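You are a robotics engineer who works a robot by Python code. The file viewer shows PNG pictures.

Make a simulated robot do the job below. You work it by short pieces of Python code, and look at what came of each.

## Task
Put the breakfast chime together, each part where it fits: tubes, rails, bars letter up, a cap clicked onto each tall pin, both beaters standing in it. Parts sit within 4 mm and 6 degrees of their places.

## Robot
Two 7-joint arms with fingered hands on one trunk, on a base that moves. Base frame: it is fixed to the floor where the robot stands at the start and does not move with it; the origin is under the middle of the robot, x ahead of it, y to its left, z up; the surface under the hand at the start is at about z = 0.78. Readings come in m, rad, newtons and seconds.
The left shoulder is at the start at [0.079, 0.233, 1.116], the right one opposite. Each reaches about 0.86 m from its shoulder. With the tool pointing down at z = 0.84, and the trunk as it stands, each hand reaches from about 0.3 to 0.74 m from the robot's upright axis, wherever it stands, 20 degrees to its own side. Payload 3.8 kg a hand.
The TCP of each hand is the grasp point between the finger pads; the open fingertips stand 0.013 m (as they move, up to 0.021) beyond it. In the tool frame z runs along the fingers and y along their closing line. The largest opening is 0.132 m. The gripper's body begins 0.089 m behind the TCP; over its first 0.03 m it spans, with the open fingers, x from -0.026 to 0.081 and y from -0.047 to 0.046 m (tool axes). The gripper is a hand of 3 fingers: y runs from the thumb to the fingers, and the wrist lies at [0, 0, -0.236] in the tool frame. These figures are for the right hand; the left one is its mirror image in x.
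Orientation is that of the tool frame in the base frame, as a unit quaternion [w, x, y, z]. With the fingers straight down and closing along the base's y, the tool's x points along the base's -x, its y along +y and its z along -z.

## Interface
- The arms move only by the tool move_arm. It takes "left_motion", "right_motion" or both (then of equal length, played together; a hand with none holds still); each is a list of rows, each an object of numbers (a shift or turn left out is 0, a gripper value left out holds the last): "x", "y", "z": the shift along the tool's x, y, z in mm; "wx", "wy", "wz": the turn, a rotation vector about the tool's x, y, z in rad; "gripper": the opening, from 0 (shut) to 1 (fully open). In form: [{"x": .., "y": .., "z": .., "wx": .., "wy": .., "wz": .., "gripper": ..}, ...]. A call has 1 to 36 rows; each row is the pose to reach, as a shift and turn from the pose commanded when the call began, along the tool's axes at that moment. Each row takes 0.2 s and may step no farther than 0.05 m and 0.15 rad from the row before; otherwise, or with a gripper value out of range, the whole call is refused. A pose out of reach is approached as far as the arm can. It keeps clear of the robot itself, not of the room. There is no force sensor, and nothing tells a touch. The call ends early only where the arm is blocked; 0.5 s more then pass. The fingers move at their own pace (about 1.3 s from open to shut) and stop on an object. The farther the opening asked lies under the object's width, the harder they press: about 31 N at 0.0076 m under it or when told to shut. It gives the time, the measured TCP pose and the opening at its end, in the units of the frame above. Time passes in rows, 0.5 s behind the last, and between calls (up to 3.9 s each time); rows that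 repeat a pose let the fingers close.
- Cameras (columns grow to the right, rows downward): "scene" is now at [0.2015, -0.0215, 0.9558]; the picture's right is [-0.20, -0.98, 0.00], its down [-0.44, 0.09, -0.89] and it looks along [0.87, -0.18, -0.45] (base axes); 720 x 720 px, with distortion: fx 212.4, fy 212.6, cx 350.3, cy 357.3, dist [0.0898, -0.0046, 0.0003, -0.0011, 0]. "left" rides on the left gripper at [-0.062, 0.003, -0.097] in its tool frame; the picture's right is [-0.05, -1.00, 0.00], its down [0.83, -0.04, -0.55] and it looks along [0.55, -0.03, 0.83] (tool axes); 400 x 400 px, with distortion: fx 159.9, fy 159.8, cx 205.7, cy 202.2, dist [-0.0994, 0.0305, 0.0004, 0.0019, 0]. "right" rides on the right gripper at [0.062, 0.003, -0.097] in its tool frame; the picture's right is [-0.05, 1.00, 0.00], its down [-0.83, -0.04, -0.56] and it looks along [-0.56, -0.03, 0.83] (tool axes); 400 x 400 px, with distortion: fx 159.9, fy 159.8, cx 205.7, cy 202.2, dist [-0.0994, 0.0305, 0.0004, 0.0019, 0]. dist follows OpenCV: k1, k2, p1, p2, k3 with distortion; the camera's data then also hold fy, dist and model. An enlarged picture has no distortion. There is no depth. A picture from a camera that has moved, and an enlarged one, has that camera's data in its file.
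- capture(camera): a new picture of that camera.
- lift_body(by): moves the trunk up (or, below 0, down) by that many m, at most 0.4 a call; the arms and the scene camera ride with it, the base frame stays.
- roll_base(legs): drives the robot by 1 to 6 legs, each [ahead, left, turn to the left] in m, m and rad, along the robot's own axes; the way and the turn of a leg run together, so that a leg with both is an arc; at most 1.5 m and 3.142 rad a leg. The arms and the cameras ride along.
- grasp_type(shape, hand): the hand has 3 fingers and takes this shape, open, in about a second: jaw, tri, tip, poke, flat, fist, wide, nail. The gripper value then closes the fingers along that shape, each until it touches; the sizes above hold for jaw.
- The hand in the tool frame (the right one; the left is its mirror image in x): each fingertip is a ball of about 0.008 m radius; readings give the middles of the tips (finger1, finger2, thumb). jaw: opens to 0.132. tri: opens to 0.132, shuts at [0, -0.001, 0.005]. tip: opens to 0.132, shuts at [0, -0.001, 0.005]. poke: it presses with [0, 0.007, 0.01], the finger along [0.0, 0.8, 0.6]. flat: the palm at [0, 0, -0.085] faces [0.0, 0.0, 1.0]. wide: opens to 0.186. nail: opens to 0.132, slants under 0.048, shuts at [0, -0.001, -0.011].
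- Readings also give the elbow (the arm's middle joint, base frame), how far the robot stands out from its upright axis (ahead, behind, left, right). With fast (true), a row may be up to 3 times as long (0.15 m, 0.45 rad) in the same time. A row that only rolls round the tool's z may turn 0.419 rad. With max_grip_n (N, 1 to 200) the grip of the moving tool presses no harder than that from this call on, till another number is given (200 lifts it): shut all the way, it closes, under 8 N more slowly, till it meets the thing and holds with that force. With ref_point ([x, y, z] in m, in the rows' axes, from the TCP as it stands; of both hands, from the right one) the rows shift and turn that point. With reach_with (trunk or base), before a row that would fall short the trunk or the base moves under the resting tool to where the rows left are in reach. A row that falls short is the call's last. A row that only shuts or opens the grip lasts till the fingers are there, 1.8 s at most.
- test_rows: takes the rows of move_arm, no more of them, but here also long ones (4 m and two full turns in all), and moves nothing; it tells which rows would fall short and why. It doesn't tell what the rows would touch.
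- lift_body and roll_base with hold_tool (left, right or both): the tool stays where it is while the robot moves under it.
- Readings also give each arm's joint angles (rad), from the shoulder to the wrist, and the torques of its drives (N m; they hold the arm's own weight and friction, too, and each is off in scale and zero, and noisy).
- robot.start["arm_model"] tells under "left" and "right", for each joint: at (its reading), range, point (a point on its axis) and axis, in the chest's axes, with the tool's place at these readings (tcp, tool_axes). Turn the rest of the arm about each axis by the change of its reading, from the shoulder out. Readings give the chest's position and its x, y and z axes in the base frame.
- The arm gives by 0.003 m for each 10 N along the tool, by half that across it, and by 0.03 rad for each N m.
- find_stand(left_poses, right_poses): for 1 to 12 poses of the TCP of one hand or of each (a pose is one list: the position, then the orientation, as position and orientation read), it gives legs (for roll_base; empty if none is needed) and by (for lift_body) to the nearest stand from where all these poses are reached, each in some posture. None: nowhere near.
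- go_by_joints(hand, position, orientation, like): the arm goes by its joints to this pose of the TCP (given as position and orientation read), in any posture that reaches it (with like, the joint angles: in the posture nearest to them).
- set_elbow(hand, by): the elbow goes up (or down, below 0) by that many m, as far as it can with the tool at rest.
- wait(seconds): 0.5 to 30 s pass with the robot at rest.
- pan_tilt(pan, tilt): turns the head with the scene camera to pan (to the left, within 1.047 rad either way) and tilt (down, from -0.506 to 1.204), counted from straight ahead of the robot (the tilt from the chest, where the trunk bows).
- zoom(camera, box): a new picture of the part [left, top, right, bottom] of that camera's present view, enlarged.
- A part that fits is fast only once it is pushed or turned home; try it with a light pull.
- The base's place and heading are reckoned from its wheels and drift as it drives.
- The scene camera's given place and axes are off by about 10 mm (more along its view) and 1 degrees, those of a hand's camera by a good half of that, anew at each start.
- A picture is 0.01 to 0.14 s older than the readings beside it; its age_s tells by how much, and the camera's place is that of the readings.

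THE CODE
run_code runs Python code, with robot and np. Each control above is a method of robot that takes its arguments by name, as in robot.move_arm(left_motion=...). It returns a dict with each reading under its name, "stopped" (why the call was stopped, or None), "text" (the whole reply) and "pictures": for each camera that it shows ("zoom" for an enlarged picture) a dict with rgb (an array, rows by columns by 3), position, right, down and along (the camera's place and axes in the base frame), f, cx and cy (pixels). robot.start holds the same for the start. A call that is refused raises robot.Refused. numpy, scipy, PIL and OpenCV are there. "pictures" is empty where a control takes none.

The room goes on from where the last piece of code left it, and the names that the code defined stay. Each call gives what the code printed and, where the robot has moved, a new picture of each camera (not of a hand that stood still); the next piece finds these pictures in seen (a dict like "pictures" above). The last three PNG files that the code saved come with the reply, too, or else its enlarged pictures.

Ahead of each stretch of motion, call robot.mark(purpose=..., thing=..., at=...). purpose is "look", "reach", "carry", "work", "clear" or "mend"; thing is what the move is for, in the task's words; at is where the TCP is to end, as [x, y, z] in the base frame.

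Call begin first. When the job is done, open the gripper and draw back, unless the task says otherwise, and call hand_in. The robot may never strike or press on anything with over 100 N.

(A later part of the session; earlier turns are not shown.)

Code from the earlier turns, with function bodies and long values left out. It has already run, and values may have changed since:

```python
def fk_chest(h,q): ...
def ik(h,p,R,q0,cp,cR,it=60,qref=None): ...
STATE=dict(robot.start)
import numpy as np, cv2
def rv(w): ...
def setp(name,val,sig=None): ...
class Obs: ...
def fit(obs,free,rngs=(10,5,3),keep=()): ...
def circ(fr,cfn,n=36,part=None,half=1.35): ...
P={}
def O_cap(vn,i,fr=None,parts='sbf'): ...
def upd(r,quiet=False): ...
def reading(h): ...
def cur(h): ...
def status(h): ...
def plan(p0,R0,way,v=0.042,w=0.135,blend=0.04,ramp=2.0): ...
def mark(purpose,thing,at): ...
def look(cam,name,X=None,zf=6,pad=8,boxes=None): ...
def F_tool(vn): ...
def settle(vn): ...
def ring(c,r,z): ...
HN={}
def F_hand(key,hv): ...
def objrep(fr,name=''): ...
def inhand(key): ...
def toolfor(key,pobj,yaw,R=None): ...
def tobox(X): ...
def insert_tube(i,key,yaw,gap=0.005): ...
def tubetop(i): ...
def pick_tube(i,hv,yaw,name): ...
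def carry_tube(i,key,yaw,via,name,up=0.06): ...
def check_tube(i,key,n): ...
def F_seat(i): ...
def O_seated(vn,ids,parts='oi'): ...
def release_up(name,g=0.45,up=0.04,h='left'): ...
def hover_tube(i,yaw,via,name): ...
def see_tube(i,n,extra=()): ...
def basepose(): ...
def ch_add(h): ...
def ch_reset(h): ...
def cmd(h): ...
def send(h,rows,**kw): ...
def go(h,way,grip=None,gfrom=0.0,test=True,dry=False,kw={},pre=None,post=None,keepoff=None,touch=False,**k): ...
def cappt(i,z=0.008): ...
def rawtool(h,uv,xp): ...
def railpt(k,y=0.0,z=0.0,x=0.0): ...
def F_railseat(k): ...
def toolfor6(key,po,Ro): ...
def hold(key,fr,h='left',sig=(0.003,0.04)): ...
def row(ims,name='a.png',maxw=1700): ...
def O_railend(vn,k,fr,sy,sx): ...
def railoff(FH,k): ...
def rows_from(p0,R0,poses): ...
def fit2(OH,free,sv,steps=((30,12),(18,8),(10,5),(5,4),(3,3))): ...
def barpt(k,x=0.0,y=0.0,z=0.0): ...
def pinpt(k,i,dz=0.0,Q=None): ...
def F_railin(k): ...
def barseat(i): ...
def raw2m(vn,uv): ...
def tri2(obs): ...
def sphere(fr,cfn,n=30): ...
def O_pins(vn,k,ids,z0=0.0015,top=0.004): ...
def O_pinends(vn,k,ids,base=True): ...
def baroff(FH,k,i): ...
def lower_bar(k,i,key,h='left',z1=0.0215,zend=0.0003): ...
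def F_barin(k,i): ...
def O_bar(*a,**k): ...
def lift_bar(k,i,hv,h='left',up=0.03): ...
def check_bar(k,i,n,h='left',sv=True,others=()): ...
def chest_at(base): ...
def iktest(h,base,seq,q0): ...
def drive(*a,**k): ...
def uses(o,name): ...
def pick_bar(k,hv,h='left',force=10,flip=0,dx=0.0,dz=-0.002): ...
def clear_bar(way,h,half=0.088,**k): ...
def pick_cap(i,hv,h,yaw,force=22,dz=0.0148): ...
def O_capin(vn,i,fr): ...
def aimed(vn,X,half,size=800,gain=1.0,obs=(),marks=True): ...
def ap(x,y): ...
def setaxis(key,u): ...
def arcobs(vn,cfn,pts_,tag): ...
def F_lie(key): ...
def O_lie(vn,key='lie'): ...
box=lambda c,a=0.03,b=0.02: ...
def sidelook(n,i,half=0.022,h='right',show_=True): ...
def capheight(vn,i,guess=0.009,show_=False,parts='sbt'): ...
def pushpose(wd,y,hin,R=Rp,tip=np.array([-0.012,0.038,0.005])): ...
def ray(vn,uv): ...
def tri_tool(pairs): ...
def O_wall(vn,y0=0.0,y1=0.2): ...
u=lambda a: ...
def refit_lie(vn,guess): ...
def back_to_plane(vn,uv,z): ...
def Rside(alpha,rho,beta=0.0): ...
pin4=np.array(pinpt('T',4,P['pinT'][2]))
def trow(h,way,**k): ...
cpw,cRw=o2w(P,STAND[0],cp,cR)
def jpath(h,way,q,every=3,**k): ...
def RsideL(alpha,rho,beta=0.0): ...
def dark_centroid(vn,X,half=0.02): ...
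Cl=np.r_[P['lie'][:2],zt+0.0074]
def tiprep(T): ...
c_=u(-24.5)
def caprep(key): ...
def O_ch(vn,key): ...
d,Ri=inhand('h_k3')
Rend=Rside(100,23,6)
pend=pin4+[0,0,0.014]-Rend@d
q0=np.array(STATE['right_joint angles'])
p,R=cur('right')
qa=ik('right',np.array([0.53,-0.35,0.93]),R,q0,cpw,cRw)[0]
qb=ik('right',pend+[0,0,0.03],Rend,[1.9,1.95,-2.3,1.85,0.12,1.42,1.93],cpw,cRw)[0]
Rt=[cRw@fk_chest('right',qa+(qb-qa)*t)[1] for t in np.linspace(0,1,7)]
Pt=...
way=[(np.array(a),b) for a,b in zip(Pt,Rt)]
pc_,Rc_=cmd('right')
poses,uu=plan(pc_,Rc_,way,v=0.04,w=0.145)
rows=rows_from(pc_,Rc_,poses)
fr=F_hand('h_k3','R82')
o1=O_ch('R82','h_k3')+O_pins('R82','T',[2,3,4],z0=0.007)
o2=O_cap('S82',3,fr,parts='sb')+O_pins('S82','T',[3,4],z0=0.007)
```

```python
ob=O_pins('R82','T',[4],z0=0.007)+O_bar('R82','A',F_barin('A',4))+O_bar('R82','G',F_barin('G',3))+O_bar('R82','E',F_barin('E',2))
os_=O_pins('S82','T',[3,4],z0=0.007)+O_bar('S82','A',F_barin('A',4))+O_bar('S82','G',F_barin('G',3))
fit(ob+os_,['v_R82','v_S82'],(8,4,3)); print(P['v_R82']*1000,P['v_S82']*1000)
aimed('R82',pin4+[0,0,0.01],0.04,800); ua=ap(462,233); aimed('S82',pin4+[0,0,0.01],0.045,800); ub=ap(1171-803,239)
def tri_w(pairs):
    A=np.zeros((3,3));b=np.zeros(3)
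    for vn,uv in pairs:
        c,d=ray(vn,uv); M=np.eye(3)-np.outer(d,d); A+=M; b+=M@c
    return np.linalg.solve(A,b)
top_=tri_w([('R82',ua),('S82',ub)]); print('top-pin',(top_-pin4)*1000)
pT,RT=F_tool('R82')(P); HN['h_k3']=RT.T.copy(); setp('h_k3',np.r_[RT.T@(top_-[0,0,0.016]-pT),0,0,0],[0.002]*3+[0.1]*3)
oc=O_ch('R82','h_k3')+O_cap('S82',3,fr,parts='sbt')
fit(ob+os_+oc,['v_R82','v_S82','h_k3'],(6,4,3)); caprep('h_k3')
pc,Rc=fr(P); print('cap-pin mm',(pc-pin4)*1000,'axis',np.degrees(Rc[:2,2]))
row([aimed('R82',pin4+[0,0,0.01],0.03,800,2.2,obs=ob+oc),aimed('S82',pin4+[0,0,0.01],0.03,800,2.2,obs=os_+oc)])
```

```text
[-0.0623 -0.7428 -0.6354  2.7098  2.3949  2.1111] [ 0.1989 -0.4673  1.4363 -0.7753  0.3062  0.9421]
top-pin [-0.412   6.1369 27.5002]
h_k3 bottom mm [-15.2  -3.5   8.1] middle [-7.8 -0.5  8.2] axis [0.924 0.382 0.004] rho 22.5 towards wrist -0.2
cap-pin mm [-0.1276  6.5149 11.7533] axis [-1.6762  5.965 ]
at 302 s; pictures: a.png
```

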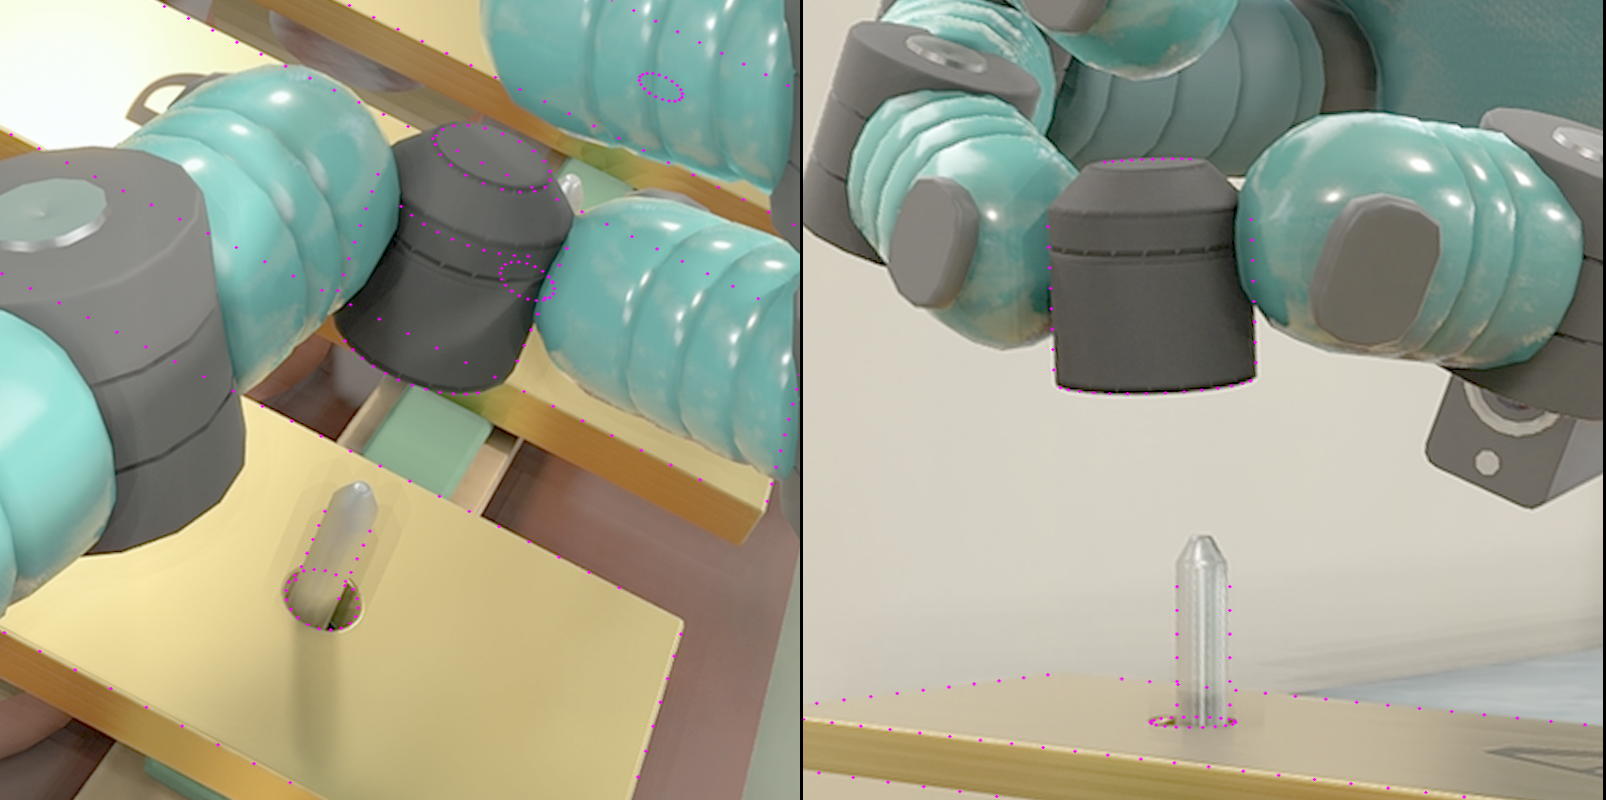

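```python
ims=[]
for vn in('R78','R81','R82'):
    f_=F_hand('h_k3',vn); a,b=f_(P); ims.append(aimed(vn,a+b[:,2]*0.008,0.02,560,2.4,obs=O_ch(vn,'h_k3')))
row(ims)
```

```text
at 302 s; pictures: a.png
```

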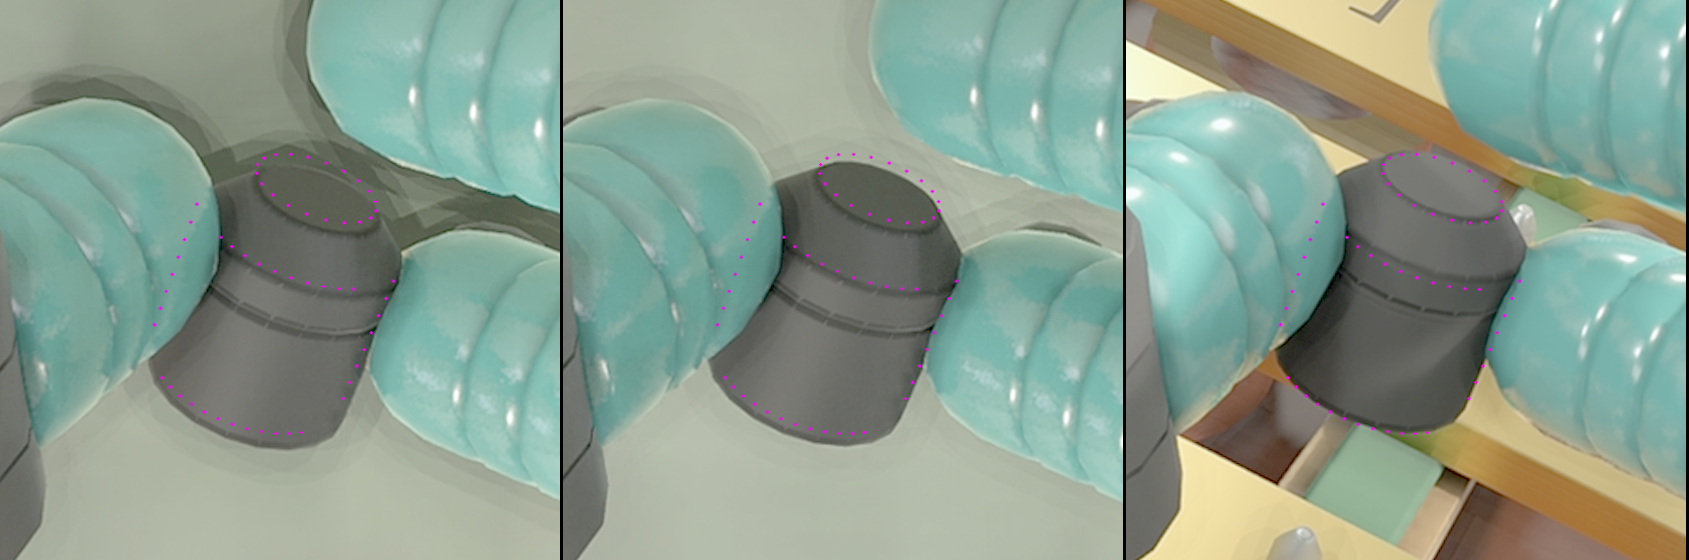

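```python
settle('R82'); p,R=cur('right'); dlt=pin4-pc+[0,-0.0002,0]
mark('carry','cap',p+dlt+[0,0,-0.007])
go('right',[(p+[dlt[0],dlt[1],-0.006],R,0.006),(p+dlt+[0,0,-0.007],R,0.004)],blend=0.002,touch=True)
sidelook(83,4,half=0.035)
```

```text
right p [ 0.3725 -0.6671  0.9293] yaw,tilt [-56.82  82.67  14.73] open 0.0077 q [ 1.75  1.97 -2.14  1.84  0.12  1.45  1.9 ] t 303.5
   tips [[0.0119, 0.011, 0.0049], [-0.012, 0.0125, 0.0046], [0.0001, -0.0135, 0.0038]] tau [3.01, 0.94, 4.77, -0.76, 0.17, 0.84, -0.1] chest [0.068, -0.3784, 1.0941]
   reading - commanded mm [-0.2 -0.1  1.3]
at 304 s; pictures: scene, right, a.png
```

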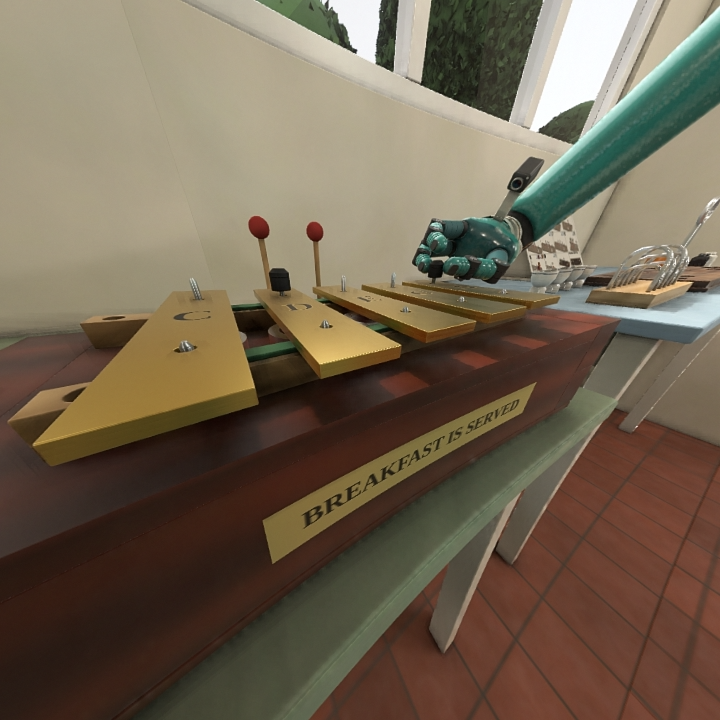

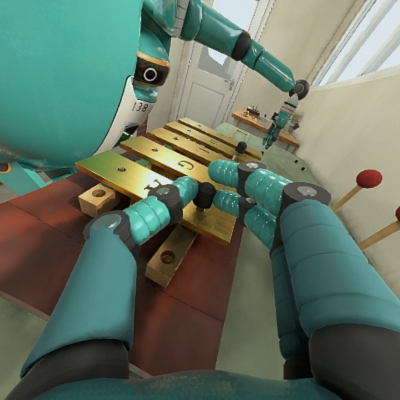

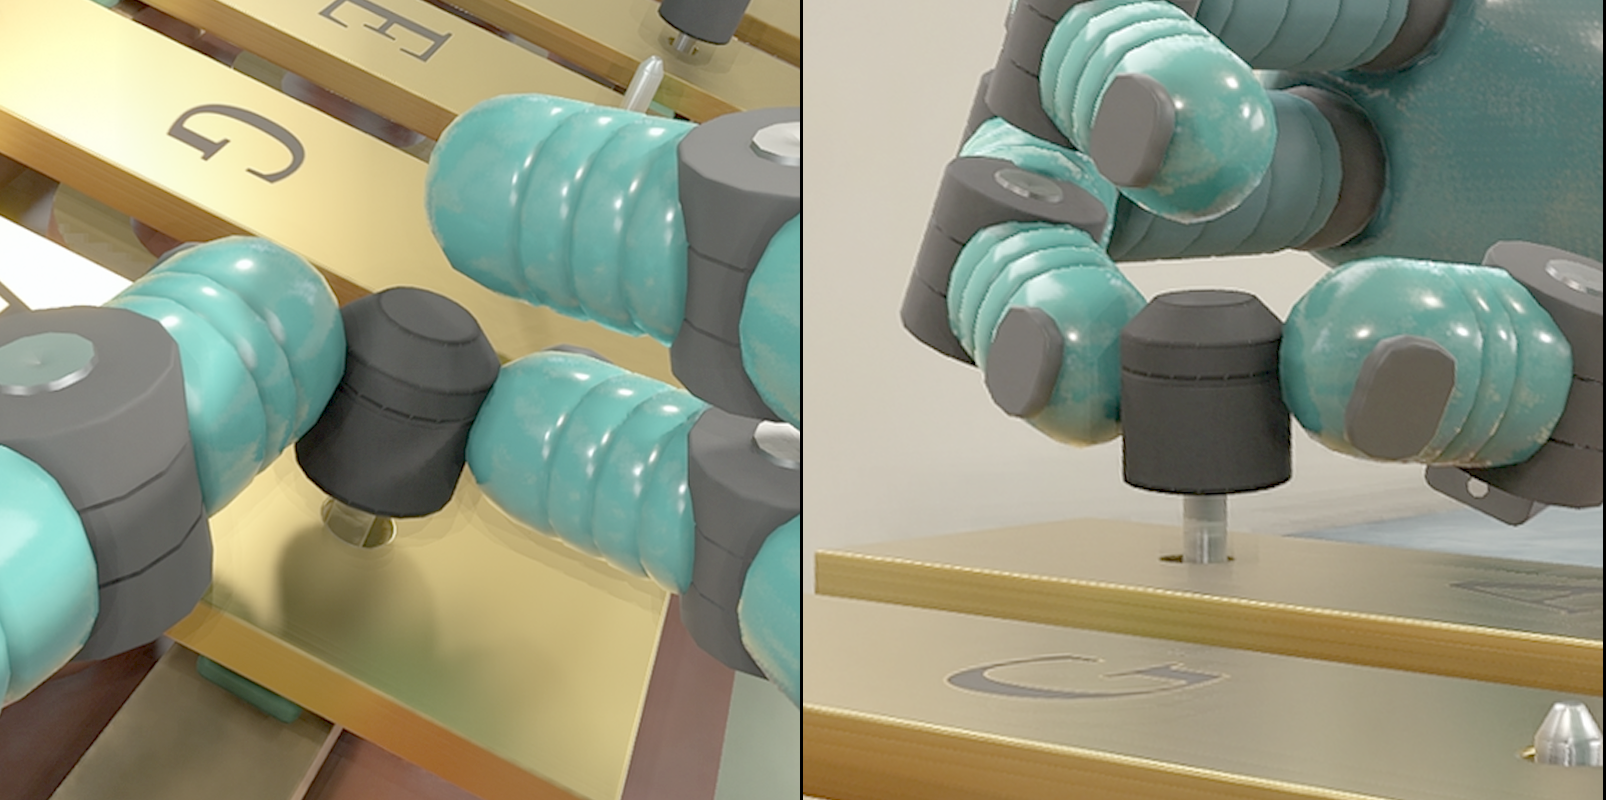

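```python
ob=O_bar('R83','A',F_barin('A',4))+O_bar('R83','G',F_barin('G',3))+O_bar('R83','E',F_barin('E',2)); fit(ob,['v_R83'],(8,4,3)); settle('R83'); p,R=cur('right'); print(p,reading('right')[0])
th=np.array([0,-0.0162,0.0045]); ph_=pin4+[0,0,0.0188]-R@th; print((ph_-p)*1000)
pc_,Rc_=cmd('right'); off=pc_-p
way=[(p+[0,0,-0.0012]+off,Rc_,0.004)]
rows=rows_from(pc_,Rc_,[(p+[0,0,-0.0012]+off,Rc_)]); rows.append(dict(rows[-1],gripper=0.016/0.132))
pa=p+[0,0,-0.0012]+off
poses,uu=plan(pa,Rc_,[(np.r_[pa[:2],ph_[2]+off[2]],Rc_,0.01),(ph_+off,Rc_,0.01)],blend=0.003)
rows+=rows_from(pc_,Rc_,poses); print(len(rows),robot.test_rows(right_motion=rows)['text'][:30])
mark('work','cap',ph_); send('right',rows,max_grip_n=60)
sidelook(84,4,show_=False); o9=capheight('S84',4,0.0087)
row([aimed('R84',pin4+[0,0,0.005],0.035,800,2.0),aimed('S84',pin4+[0,0,0.005],0.035,800,2.0,obs=o9)])
```

```text
[ 0.372  -0.6666  0.9287] [ 0.3725 -0.6671  0.9293]
[17.0219  6.09   16.4054]
8 every row is in reach
right fi
right p [ 0.3901 -0.6606  0.945 ] yaw,tilt [-56.75  82.52  14.84] open 0.0152 q [ 1.77  1.97 -2.09  1.83  0.13  1.45  1.98] t 305.8
   tips [[0.0122, 0.0158, 0.0063], [-0.012, 0.0158, 0.0052], [0.0006, -0.0173, 0.0041]] tau [4.19, 1.26, 5.27, -0.6, 0.33, 0.65, -0.06] chest [0.068, -0.3784, 1.0941]
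S84 cap on pin 4 offset mm [-0.22 -0.04 -8.78] tilt deg [-0.3 -0.3]
at 306 s; pictures: scene, right, a.png
```

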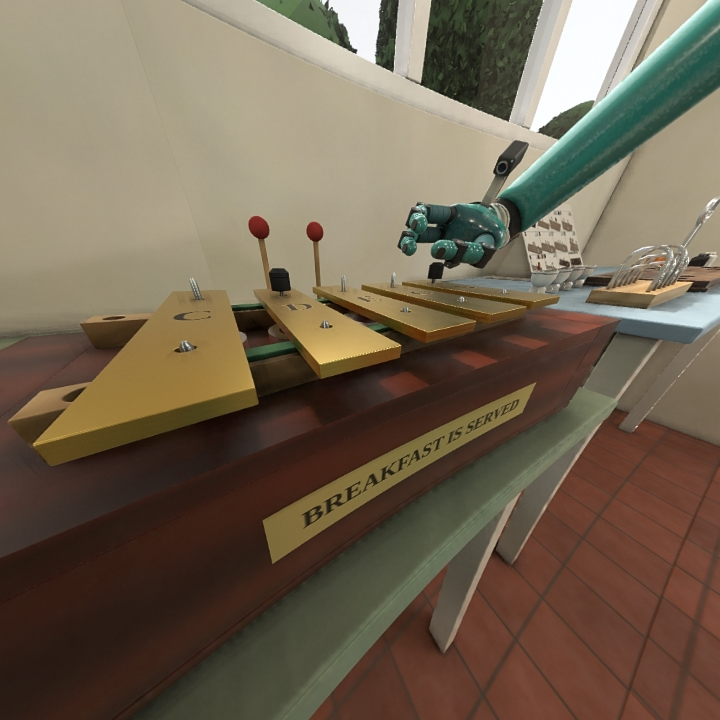

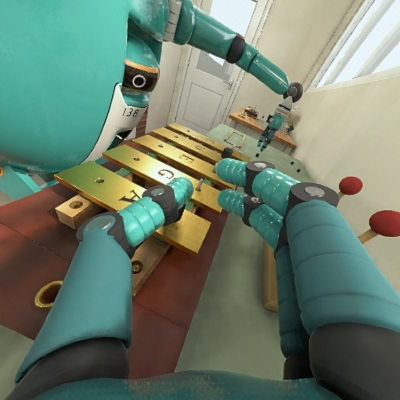

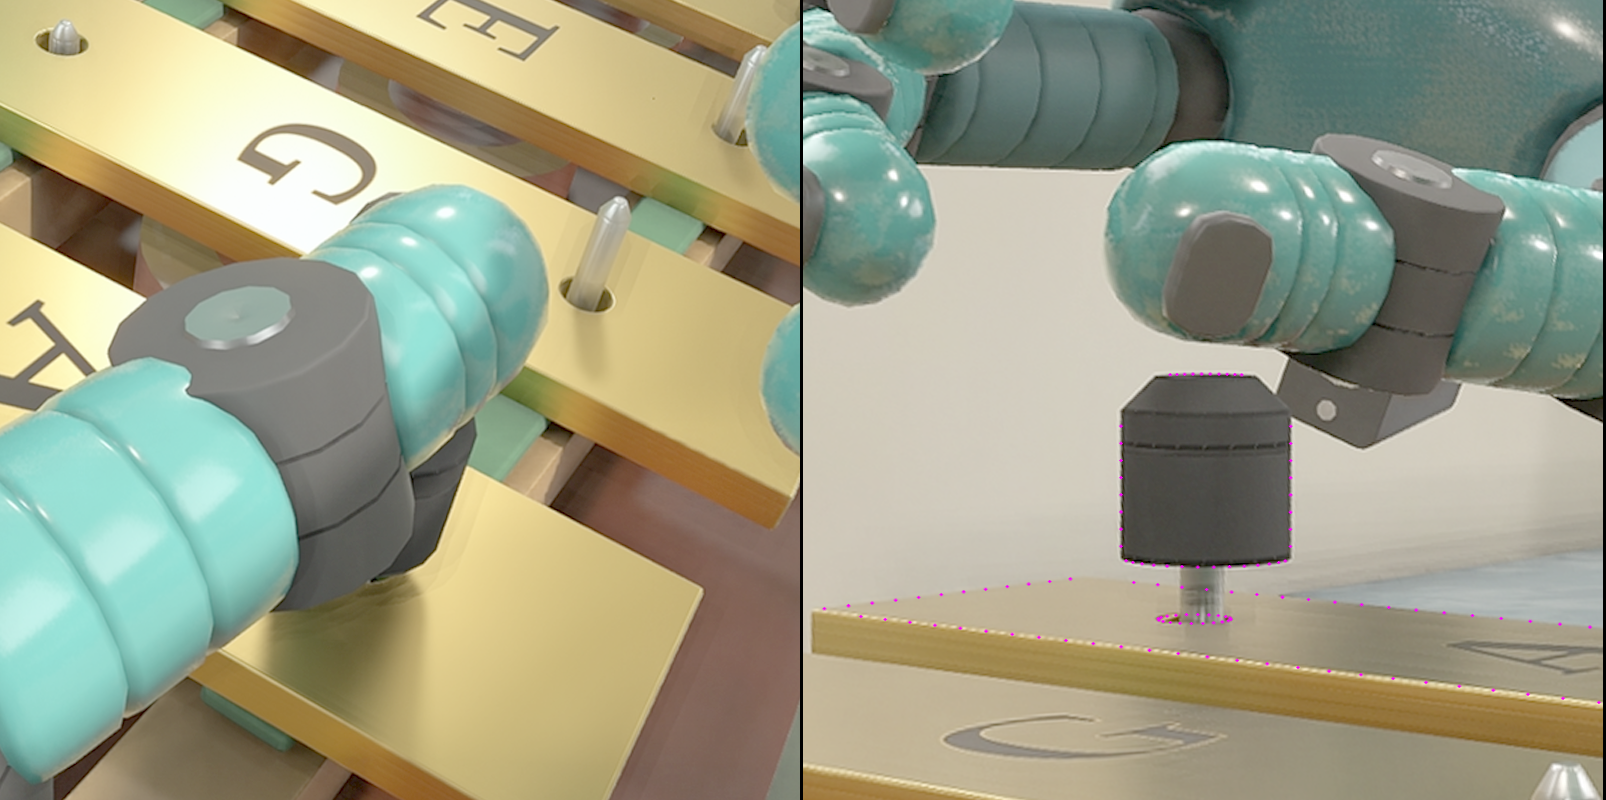

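```python
p,R=cur('right')
go('right',[(p+[0,0,-0.0095],R,0.003)],touch=True)
sidelook(85,4,show_=False); o9=capheight('S85',4,0.0095,parts='sb')
row([aimed('R85',pin4+[0,0,0.005],0.035,800,2.0),aimed('S85',pin4+[0,0,0.005],0.035,800,2.0,obs=o9)])
```

```text
right p [ 0.389  -0.6618  0.9385] yaw,tilt [-57.24  82.86  14.65] open 0.0136 q [ 1.75  1.95 -2.09  1.82  0.14  1.45  1.96] t 307.5
   tips [[0.0122, 0.0158, 0.0063], [-0.012, 0.0158, 0.0052], [0.0003, -0.0147, 0.0048]] tau [2.4, 0.42, 3.35, -1.39, -1.2, -1.21, -0.22] chest [0.0675, -0.3783, 1.0942]
   reading - commanded mm [-0.8 -1.   3.4]
S85 cap on pin 4 offset mm [ 0.25  0.23 -9.78] tilt deg [0.5 0.9]
at 307 s; pictures: scene, right, a.png
```

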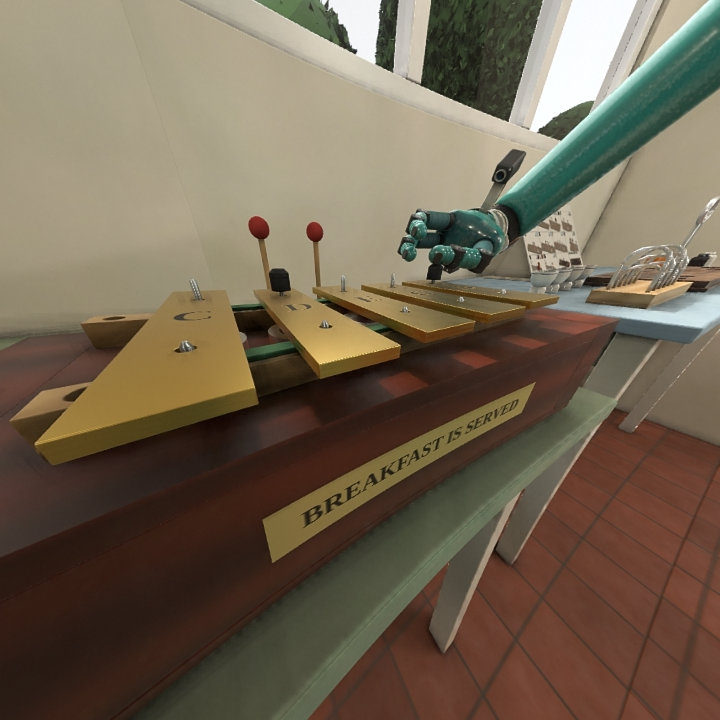

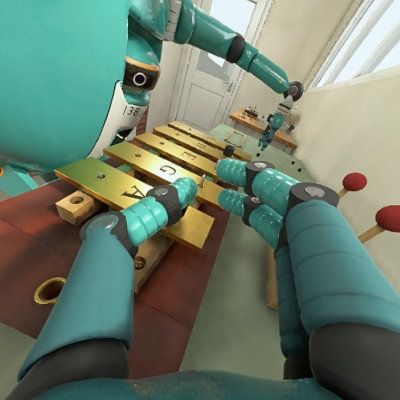

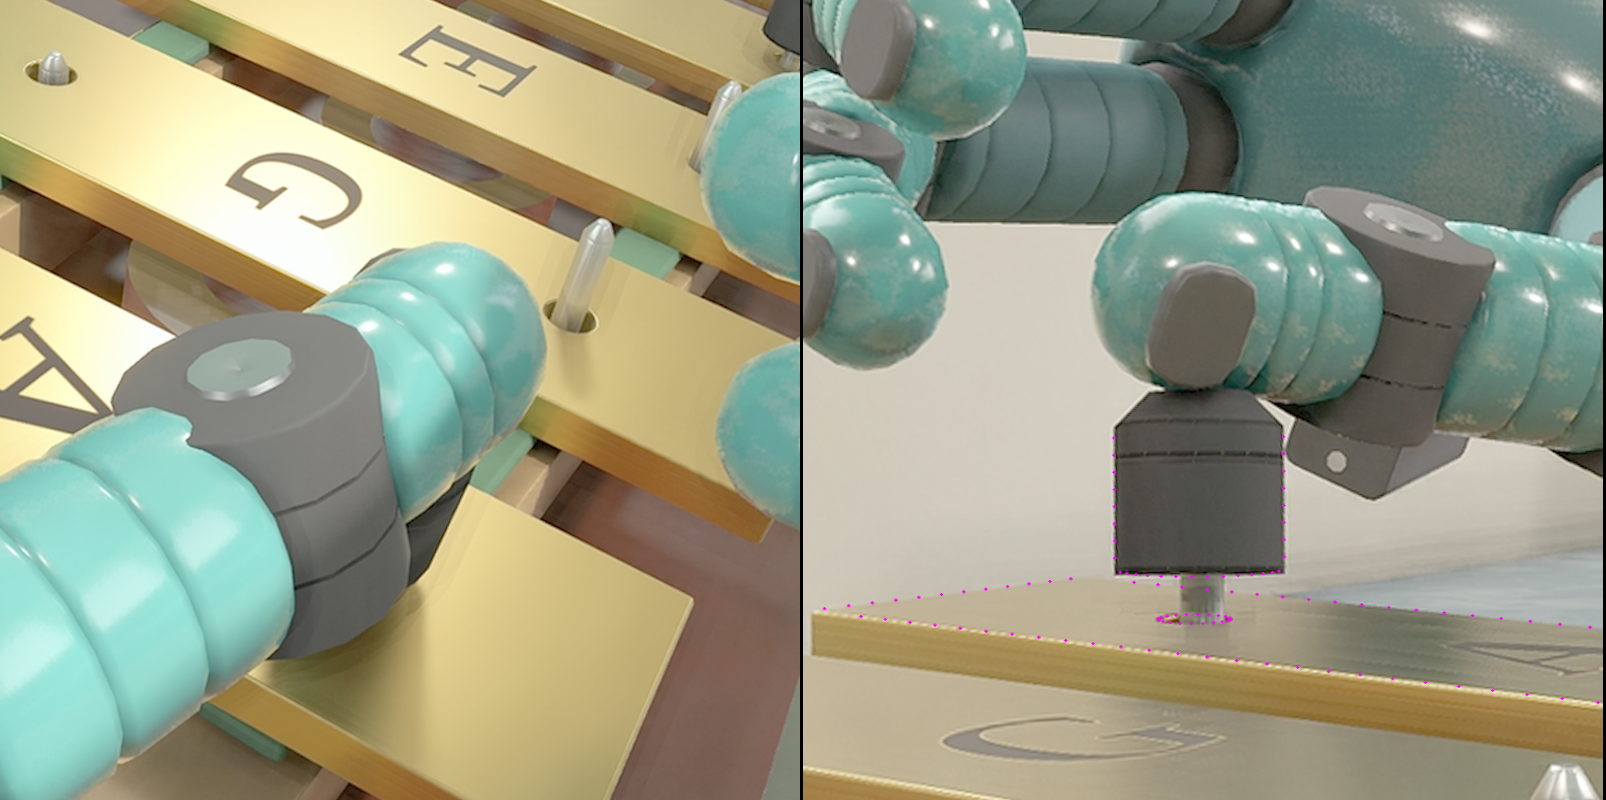

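```python
key='on4'; setp(key,np.array([0,0,-0.0098,0.08,0.06,0.]),[0.0008,0.0008,0.005,0.15,0.15,0.001])
fr4=lambda Q:(np.array(pinpt('T',4,Q['pinT'][2]))+Q[key][:3],rv(Q[key][3:]))
oc=O_cap('S85',4,fr4,parts='sb')+[Obs('S85',circ(fr4,lambda Q:(0,0,0.0101,0.0074),12,'near',1.0),thr=0.3)]
fit(oc[:-1],[key],(4,3)); a,b=fr4(P); print((a-pin4)*1000,np.degrees(b[:2,2]))
row([aimed('S84',pin4,0.016,800,2.4),aimed('S85',pin4,0.016,800,2.4,obs=oc)])
```

```text
[  0.1443   0.3929 -10.2362] [ 3.5523 -4.5024]
at 307 s; pictures: a.png
```

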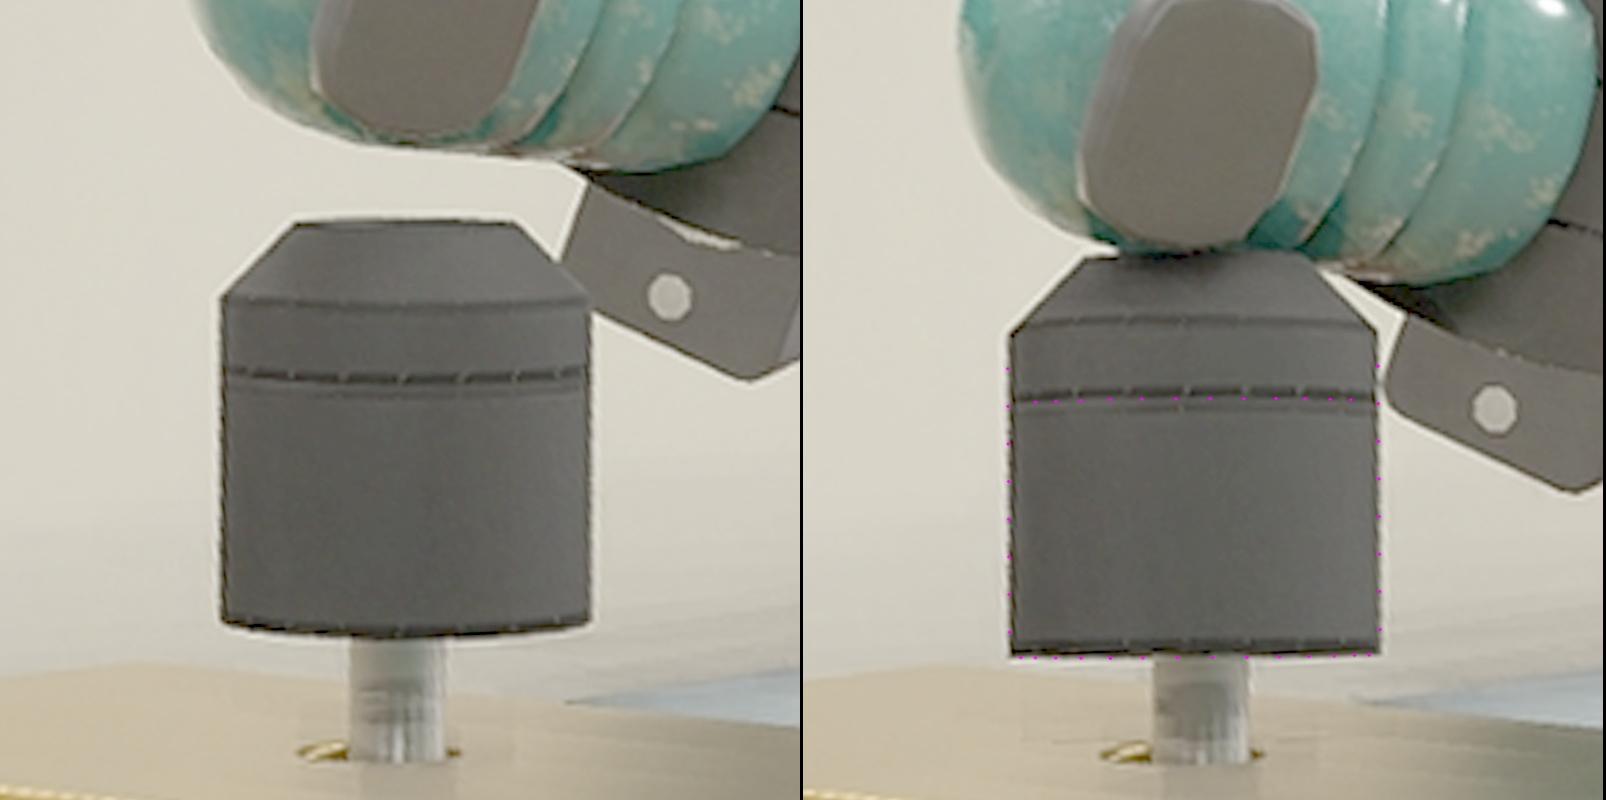

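```python
p,R=cur('right')
go('right',[(p+u(135)*0.0014+[0,0,-0.0008],R,0.002)],touch=True)
sidelook(86,4,show_=False)
def capfit(vn,i,guess=0.01,parts='sb'):
    k='CDEGA'[i]; key='on%d'%i; setp(key,np.array([0,0,-guess,0,0,0.]),[0.0006,0.0006,0.005,0.15,0.15,0.001])
    fr=lambda Q:(np.array(pinpt('T',i,Q['pinT'][2]))+Q[key][:3],rv(Q[key][3:]))
    ob=O_bar(vn,k,F_barin(k,i)); fit(ob,['v_'+vn],(8,4,3))
    oc=O_cap(vn,i,fr,parts=parts); fit(oc,[key],(8,5,3,3)); a,b=fr(P)
    print(vn,'cap on pin',i,'offset mm',(P[key][:3]*1000).round(2),'lean deg',np.degrees(b[:2,2]).round(1)); return ob+oc
o9=capfit('S86',4)
row([aimed('S85',pin4,0.016,800,2.4),aimed('S86',pin4,0.016,800,2.4,obs=o9)])
```

```text
right p [ 0.3895 -0.6612  0.9406] yaw,tilt [-56.89  82.78  15.08] open 0.0151 q [ 1.75  1.95 -2.09  1.83  0.14  1.45  1.95] t 308.4
   tips [[0.0122, 0.0158, 0.0063], [-0.012, 0.0158, 0.0052], [0.0005, -0.0148, 0.003]] tau [0.81, -0.1, 2.0, -0.74, -2.13, -1.41, -0.21] chest [0.0676, -0.3782, 1.0942]
   reading - commanded mm [ 0.7 -1.4  6.3]
S86 cap on pin 4 offset mm [  0.29   0.37 -10.18] lean deg [ 1.3 -5.1]
at 308 s; pictures: scene, a.png
```

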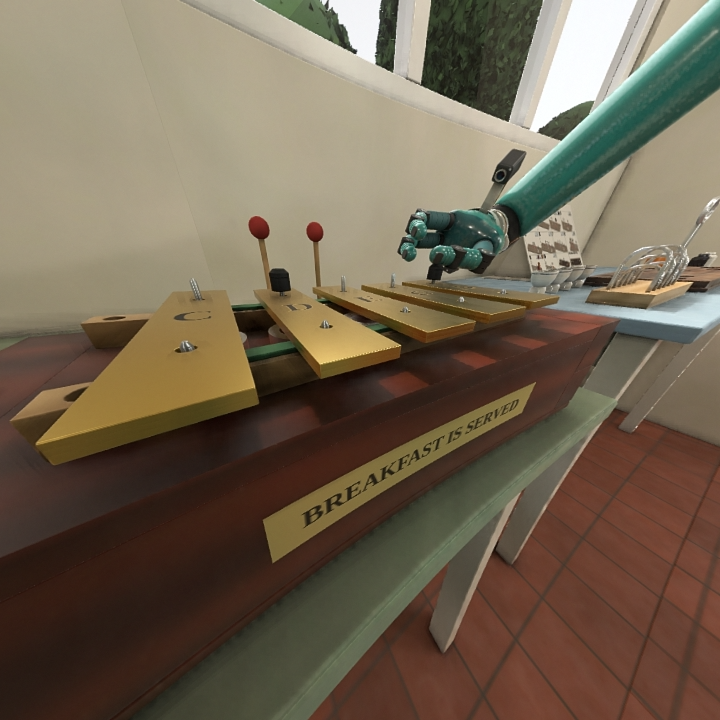

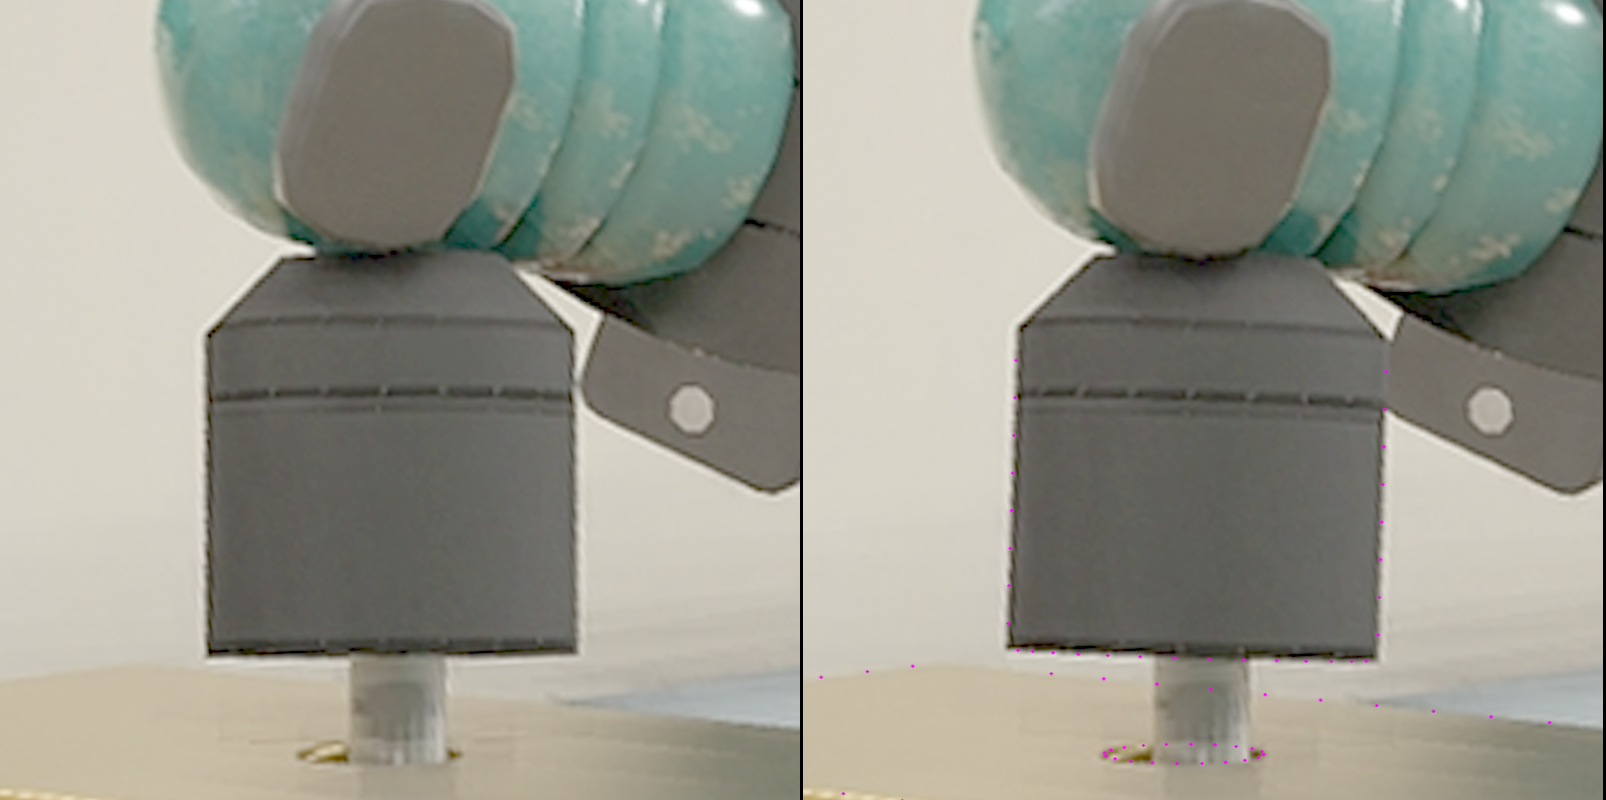

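```python
p,R=cur('right')
go('right',[(p+[0,0,0.0105],R,0.005)])
sidelook(87,4,show_=False); o9=capfit('S87',4,parts='sbt')
row([aimed('S84',pin4,0.016,800,2.4),aimed('S87',pin4,0.016,800,2.4,obs=o9)])
```

```text
right p [ 0.3879 -0.6597  0.9452] yaw,tilt [-56.75  82.48  14.73] open 0.0154 q [ 1.76  1.98 -2.08  1.84  0.13  1.44  1.98] t 309.7
   tips [[0.0122, 0.0158, 0.0063], [-0.012, 0.0158, 0.0052], [-0.0001, -0.0186, 0.0045]] tau [3.89, 0.66, 5.1, -0.88, 0.36, 0.71, -0.12] chest [0.0679, -0.3784, 1.0941]
   reading - commanded mm [-0.8  0.1  0.4]
S87 cap on pin 4 offset mm [  0.07   0.3  -10.03] lean deg [-0.4  0.6]
at 310 s; pictures: scene, right, a.png
```

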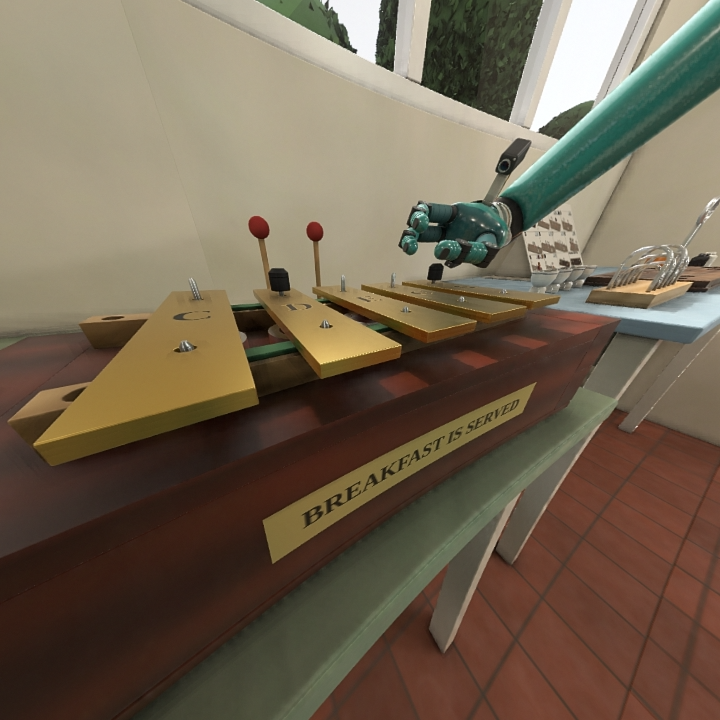

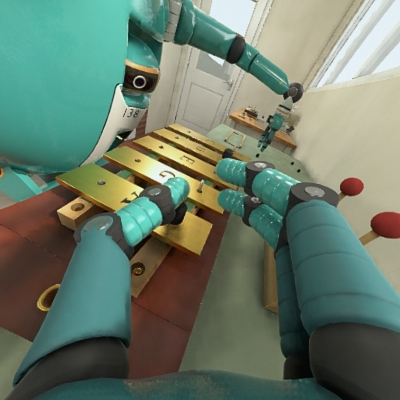

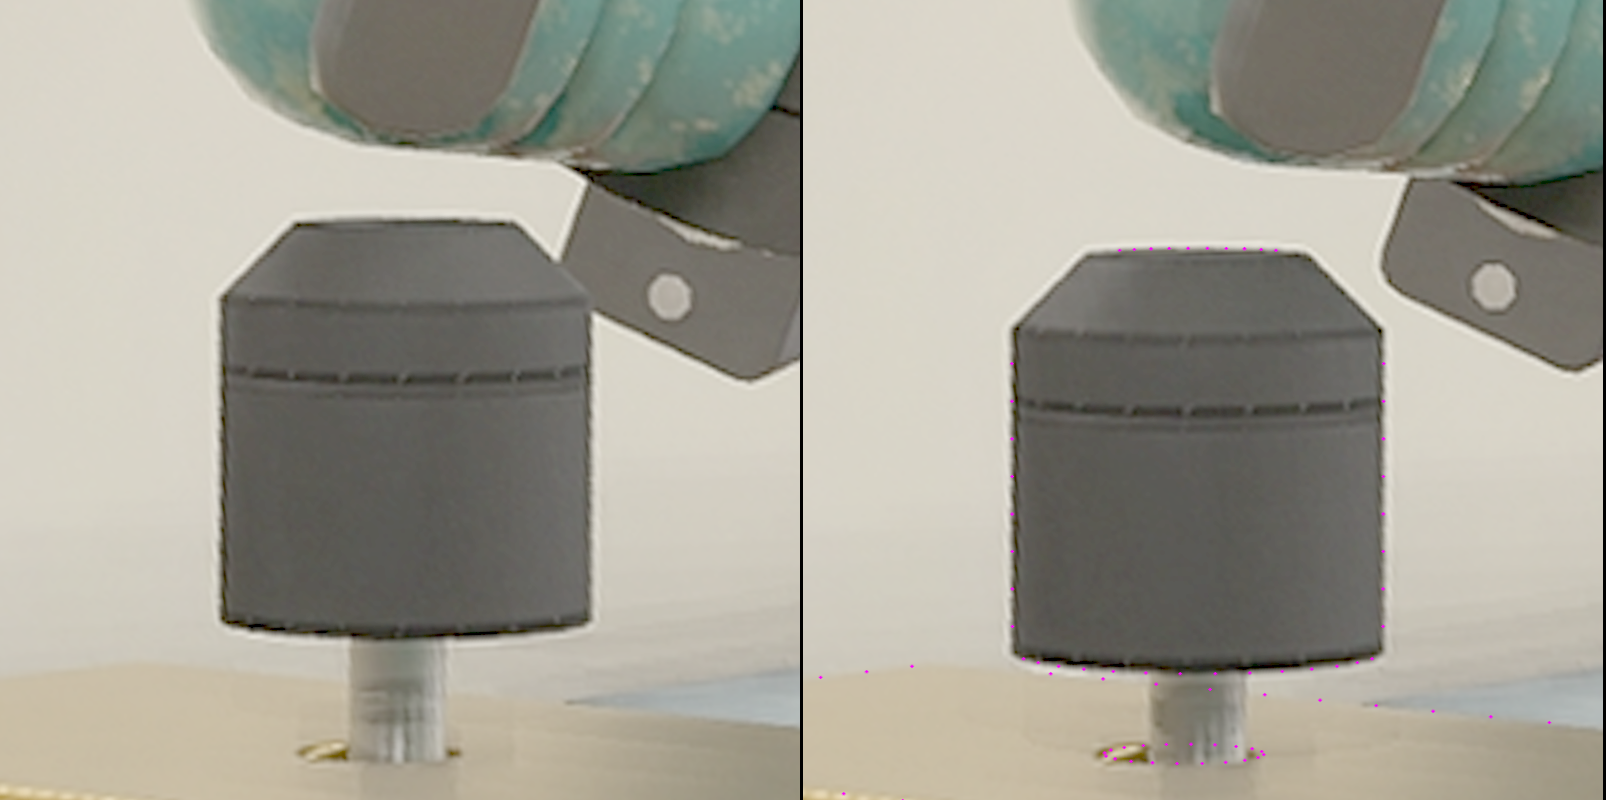

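```python
ob=O_bar('R87','A',F_barin('A',4))+O_bar('R87','G',F_barin('G',3))+O_bar('R87','E',F_barin('E',2)); fit(ob,['v_R87'],(8,4,3)); settle('R87'); p,R=cur('right')
pg=pin4+[0,0,-0.010+0.0105]-R@np.array([-0.006,-0.0003,0.005]); print((pg-p)*1000)
mark('work','cap',pg)
go('right',[(np.r_[pg[:2],p[2]],R,0.01),(pg,R,0.008)],blend=0.003,post=0.008/0.132,kw=dict(max_grip_n=4),touch=True)
look('scene','S88',X=[box(pin4,0.03,0.025)]); capfit('S88',4,parts='sbt')
p,R=cur('right'); go('right',[(p+[0,0,0.0018],R,0.002)],touch=True)
look('scene','S89',X=[box(pin4,0.03,0.025)]); o9=capfit('S89',4,parts='sbt')
row([aimed('S88',pin4,0.025,800,2.0),aimed('S89',pin4,0.025,800,2.0,obs=o9)])
```

```text
[-15.2021  -4.3006 -19.6612]
right p [ 0.3736 -0.664   0.9257] yaw,tilt [-56.75  82.52  14.84] open 0.0128 q [ 1.7   1.96 -2.11  1.85  0.12  1.44  1.89] t 312.0
   tips [[0.0115, 0.0111, 0.0043], [-0.0123, 0.0131, 0.0054], [0.0001, -0.0141, 0.0025]] tau [3.75, 2.18, 5.32, -0.57, 0.41, 0.72, -0.09] chest [0.0679, -0.3784, 1.0941]
   reading - commanded mm [0.1 0.1 0.5]
S88 cap on pin 4 offset mm [  0.03   0.26 -10.05] lean deg [-0.2  0.5]
right p [ 0.3725 -0.6646  0.927 ] yaw,tilt [-56.88  82.47  14.63] open 0.0123 q [ 1.71  1.97 -2.1   1.85  0.12  1.44  1.9 ] t 312.8
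   tips [[0.0115, 0.0111, 0.0043], [-0.0123, 0.0131, 0.0054], [0.0001, -0.0141, 0.0025]] tau [4.44, 2.07, 5.69, -0.35, 0.48, 0.93, -0.04] chest [0.068, -0.3784, 1.0941]
   reading - commanded mm [-1.  -0.5  0. ]
S89 cap on pin 4 offset mm [  0.13   0.1  -10.04] lean deg [-0.1  0.8]
at 313 s; pictures: scene, right, a.png
```

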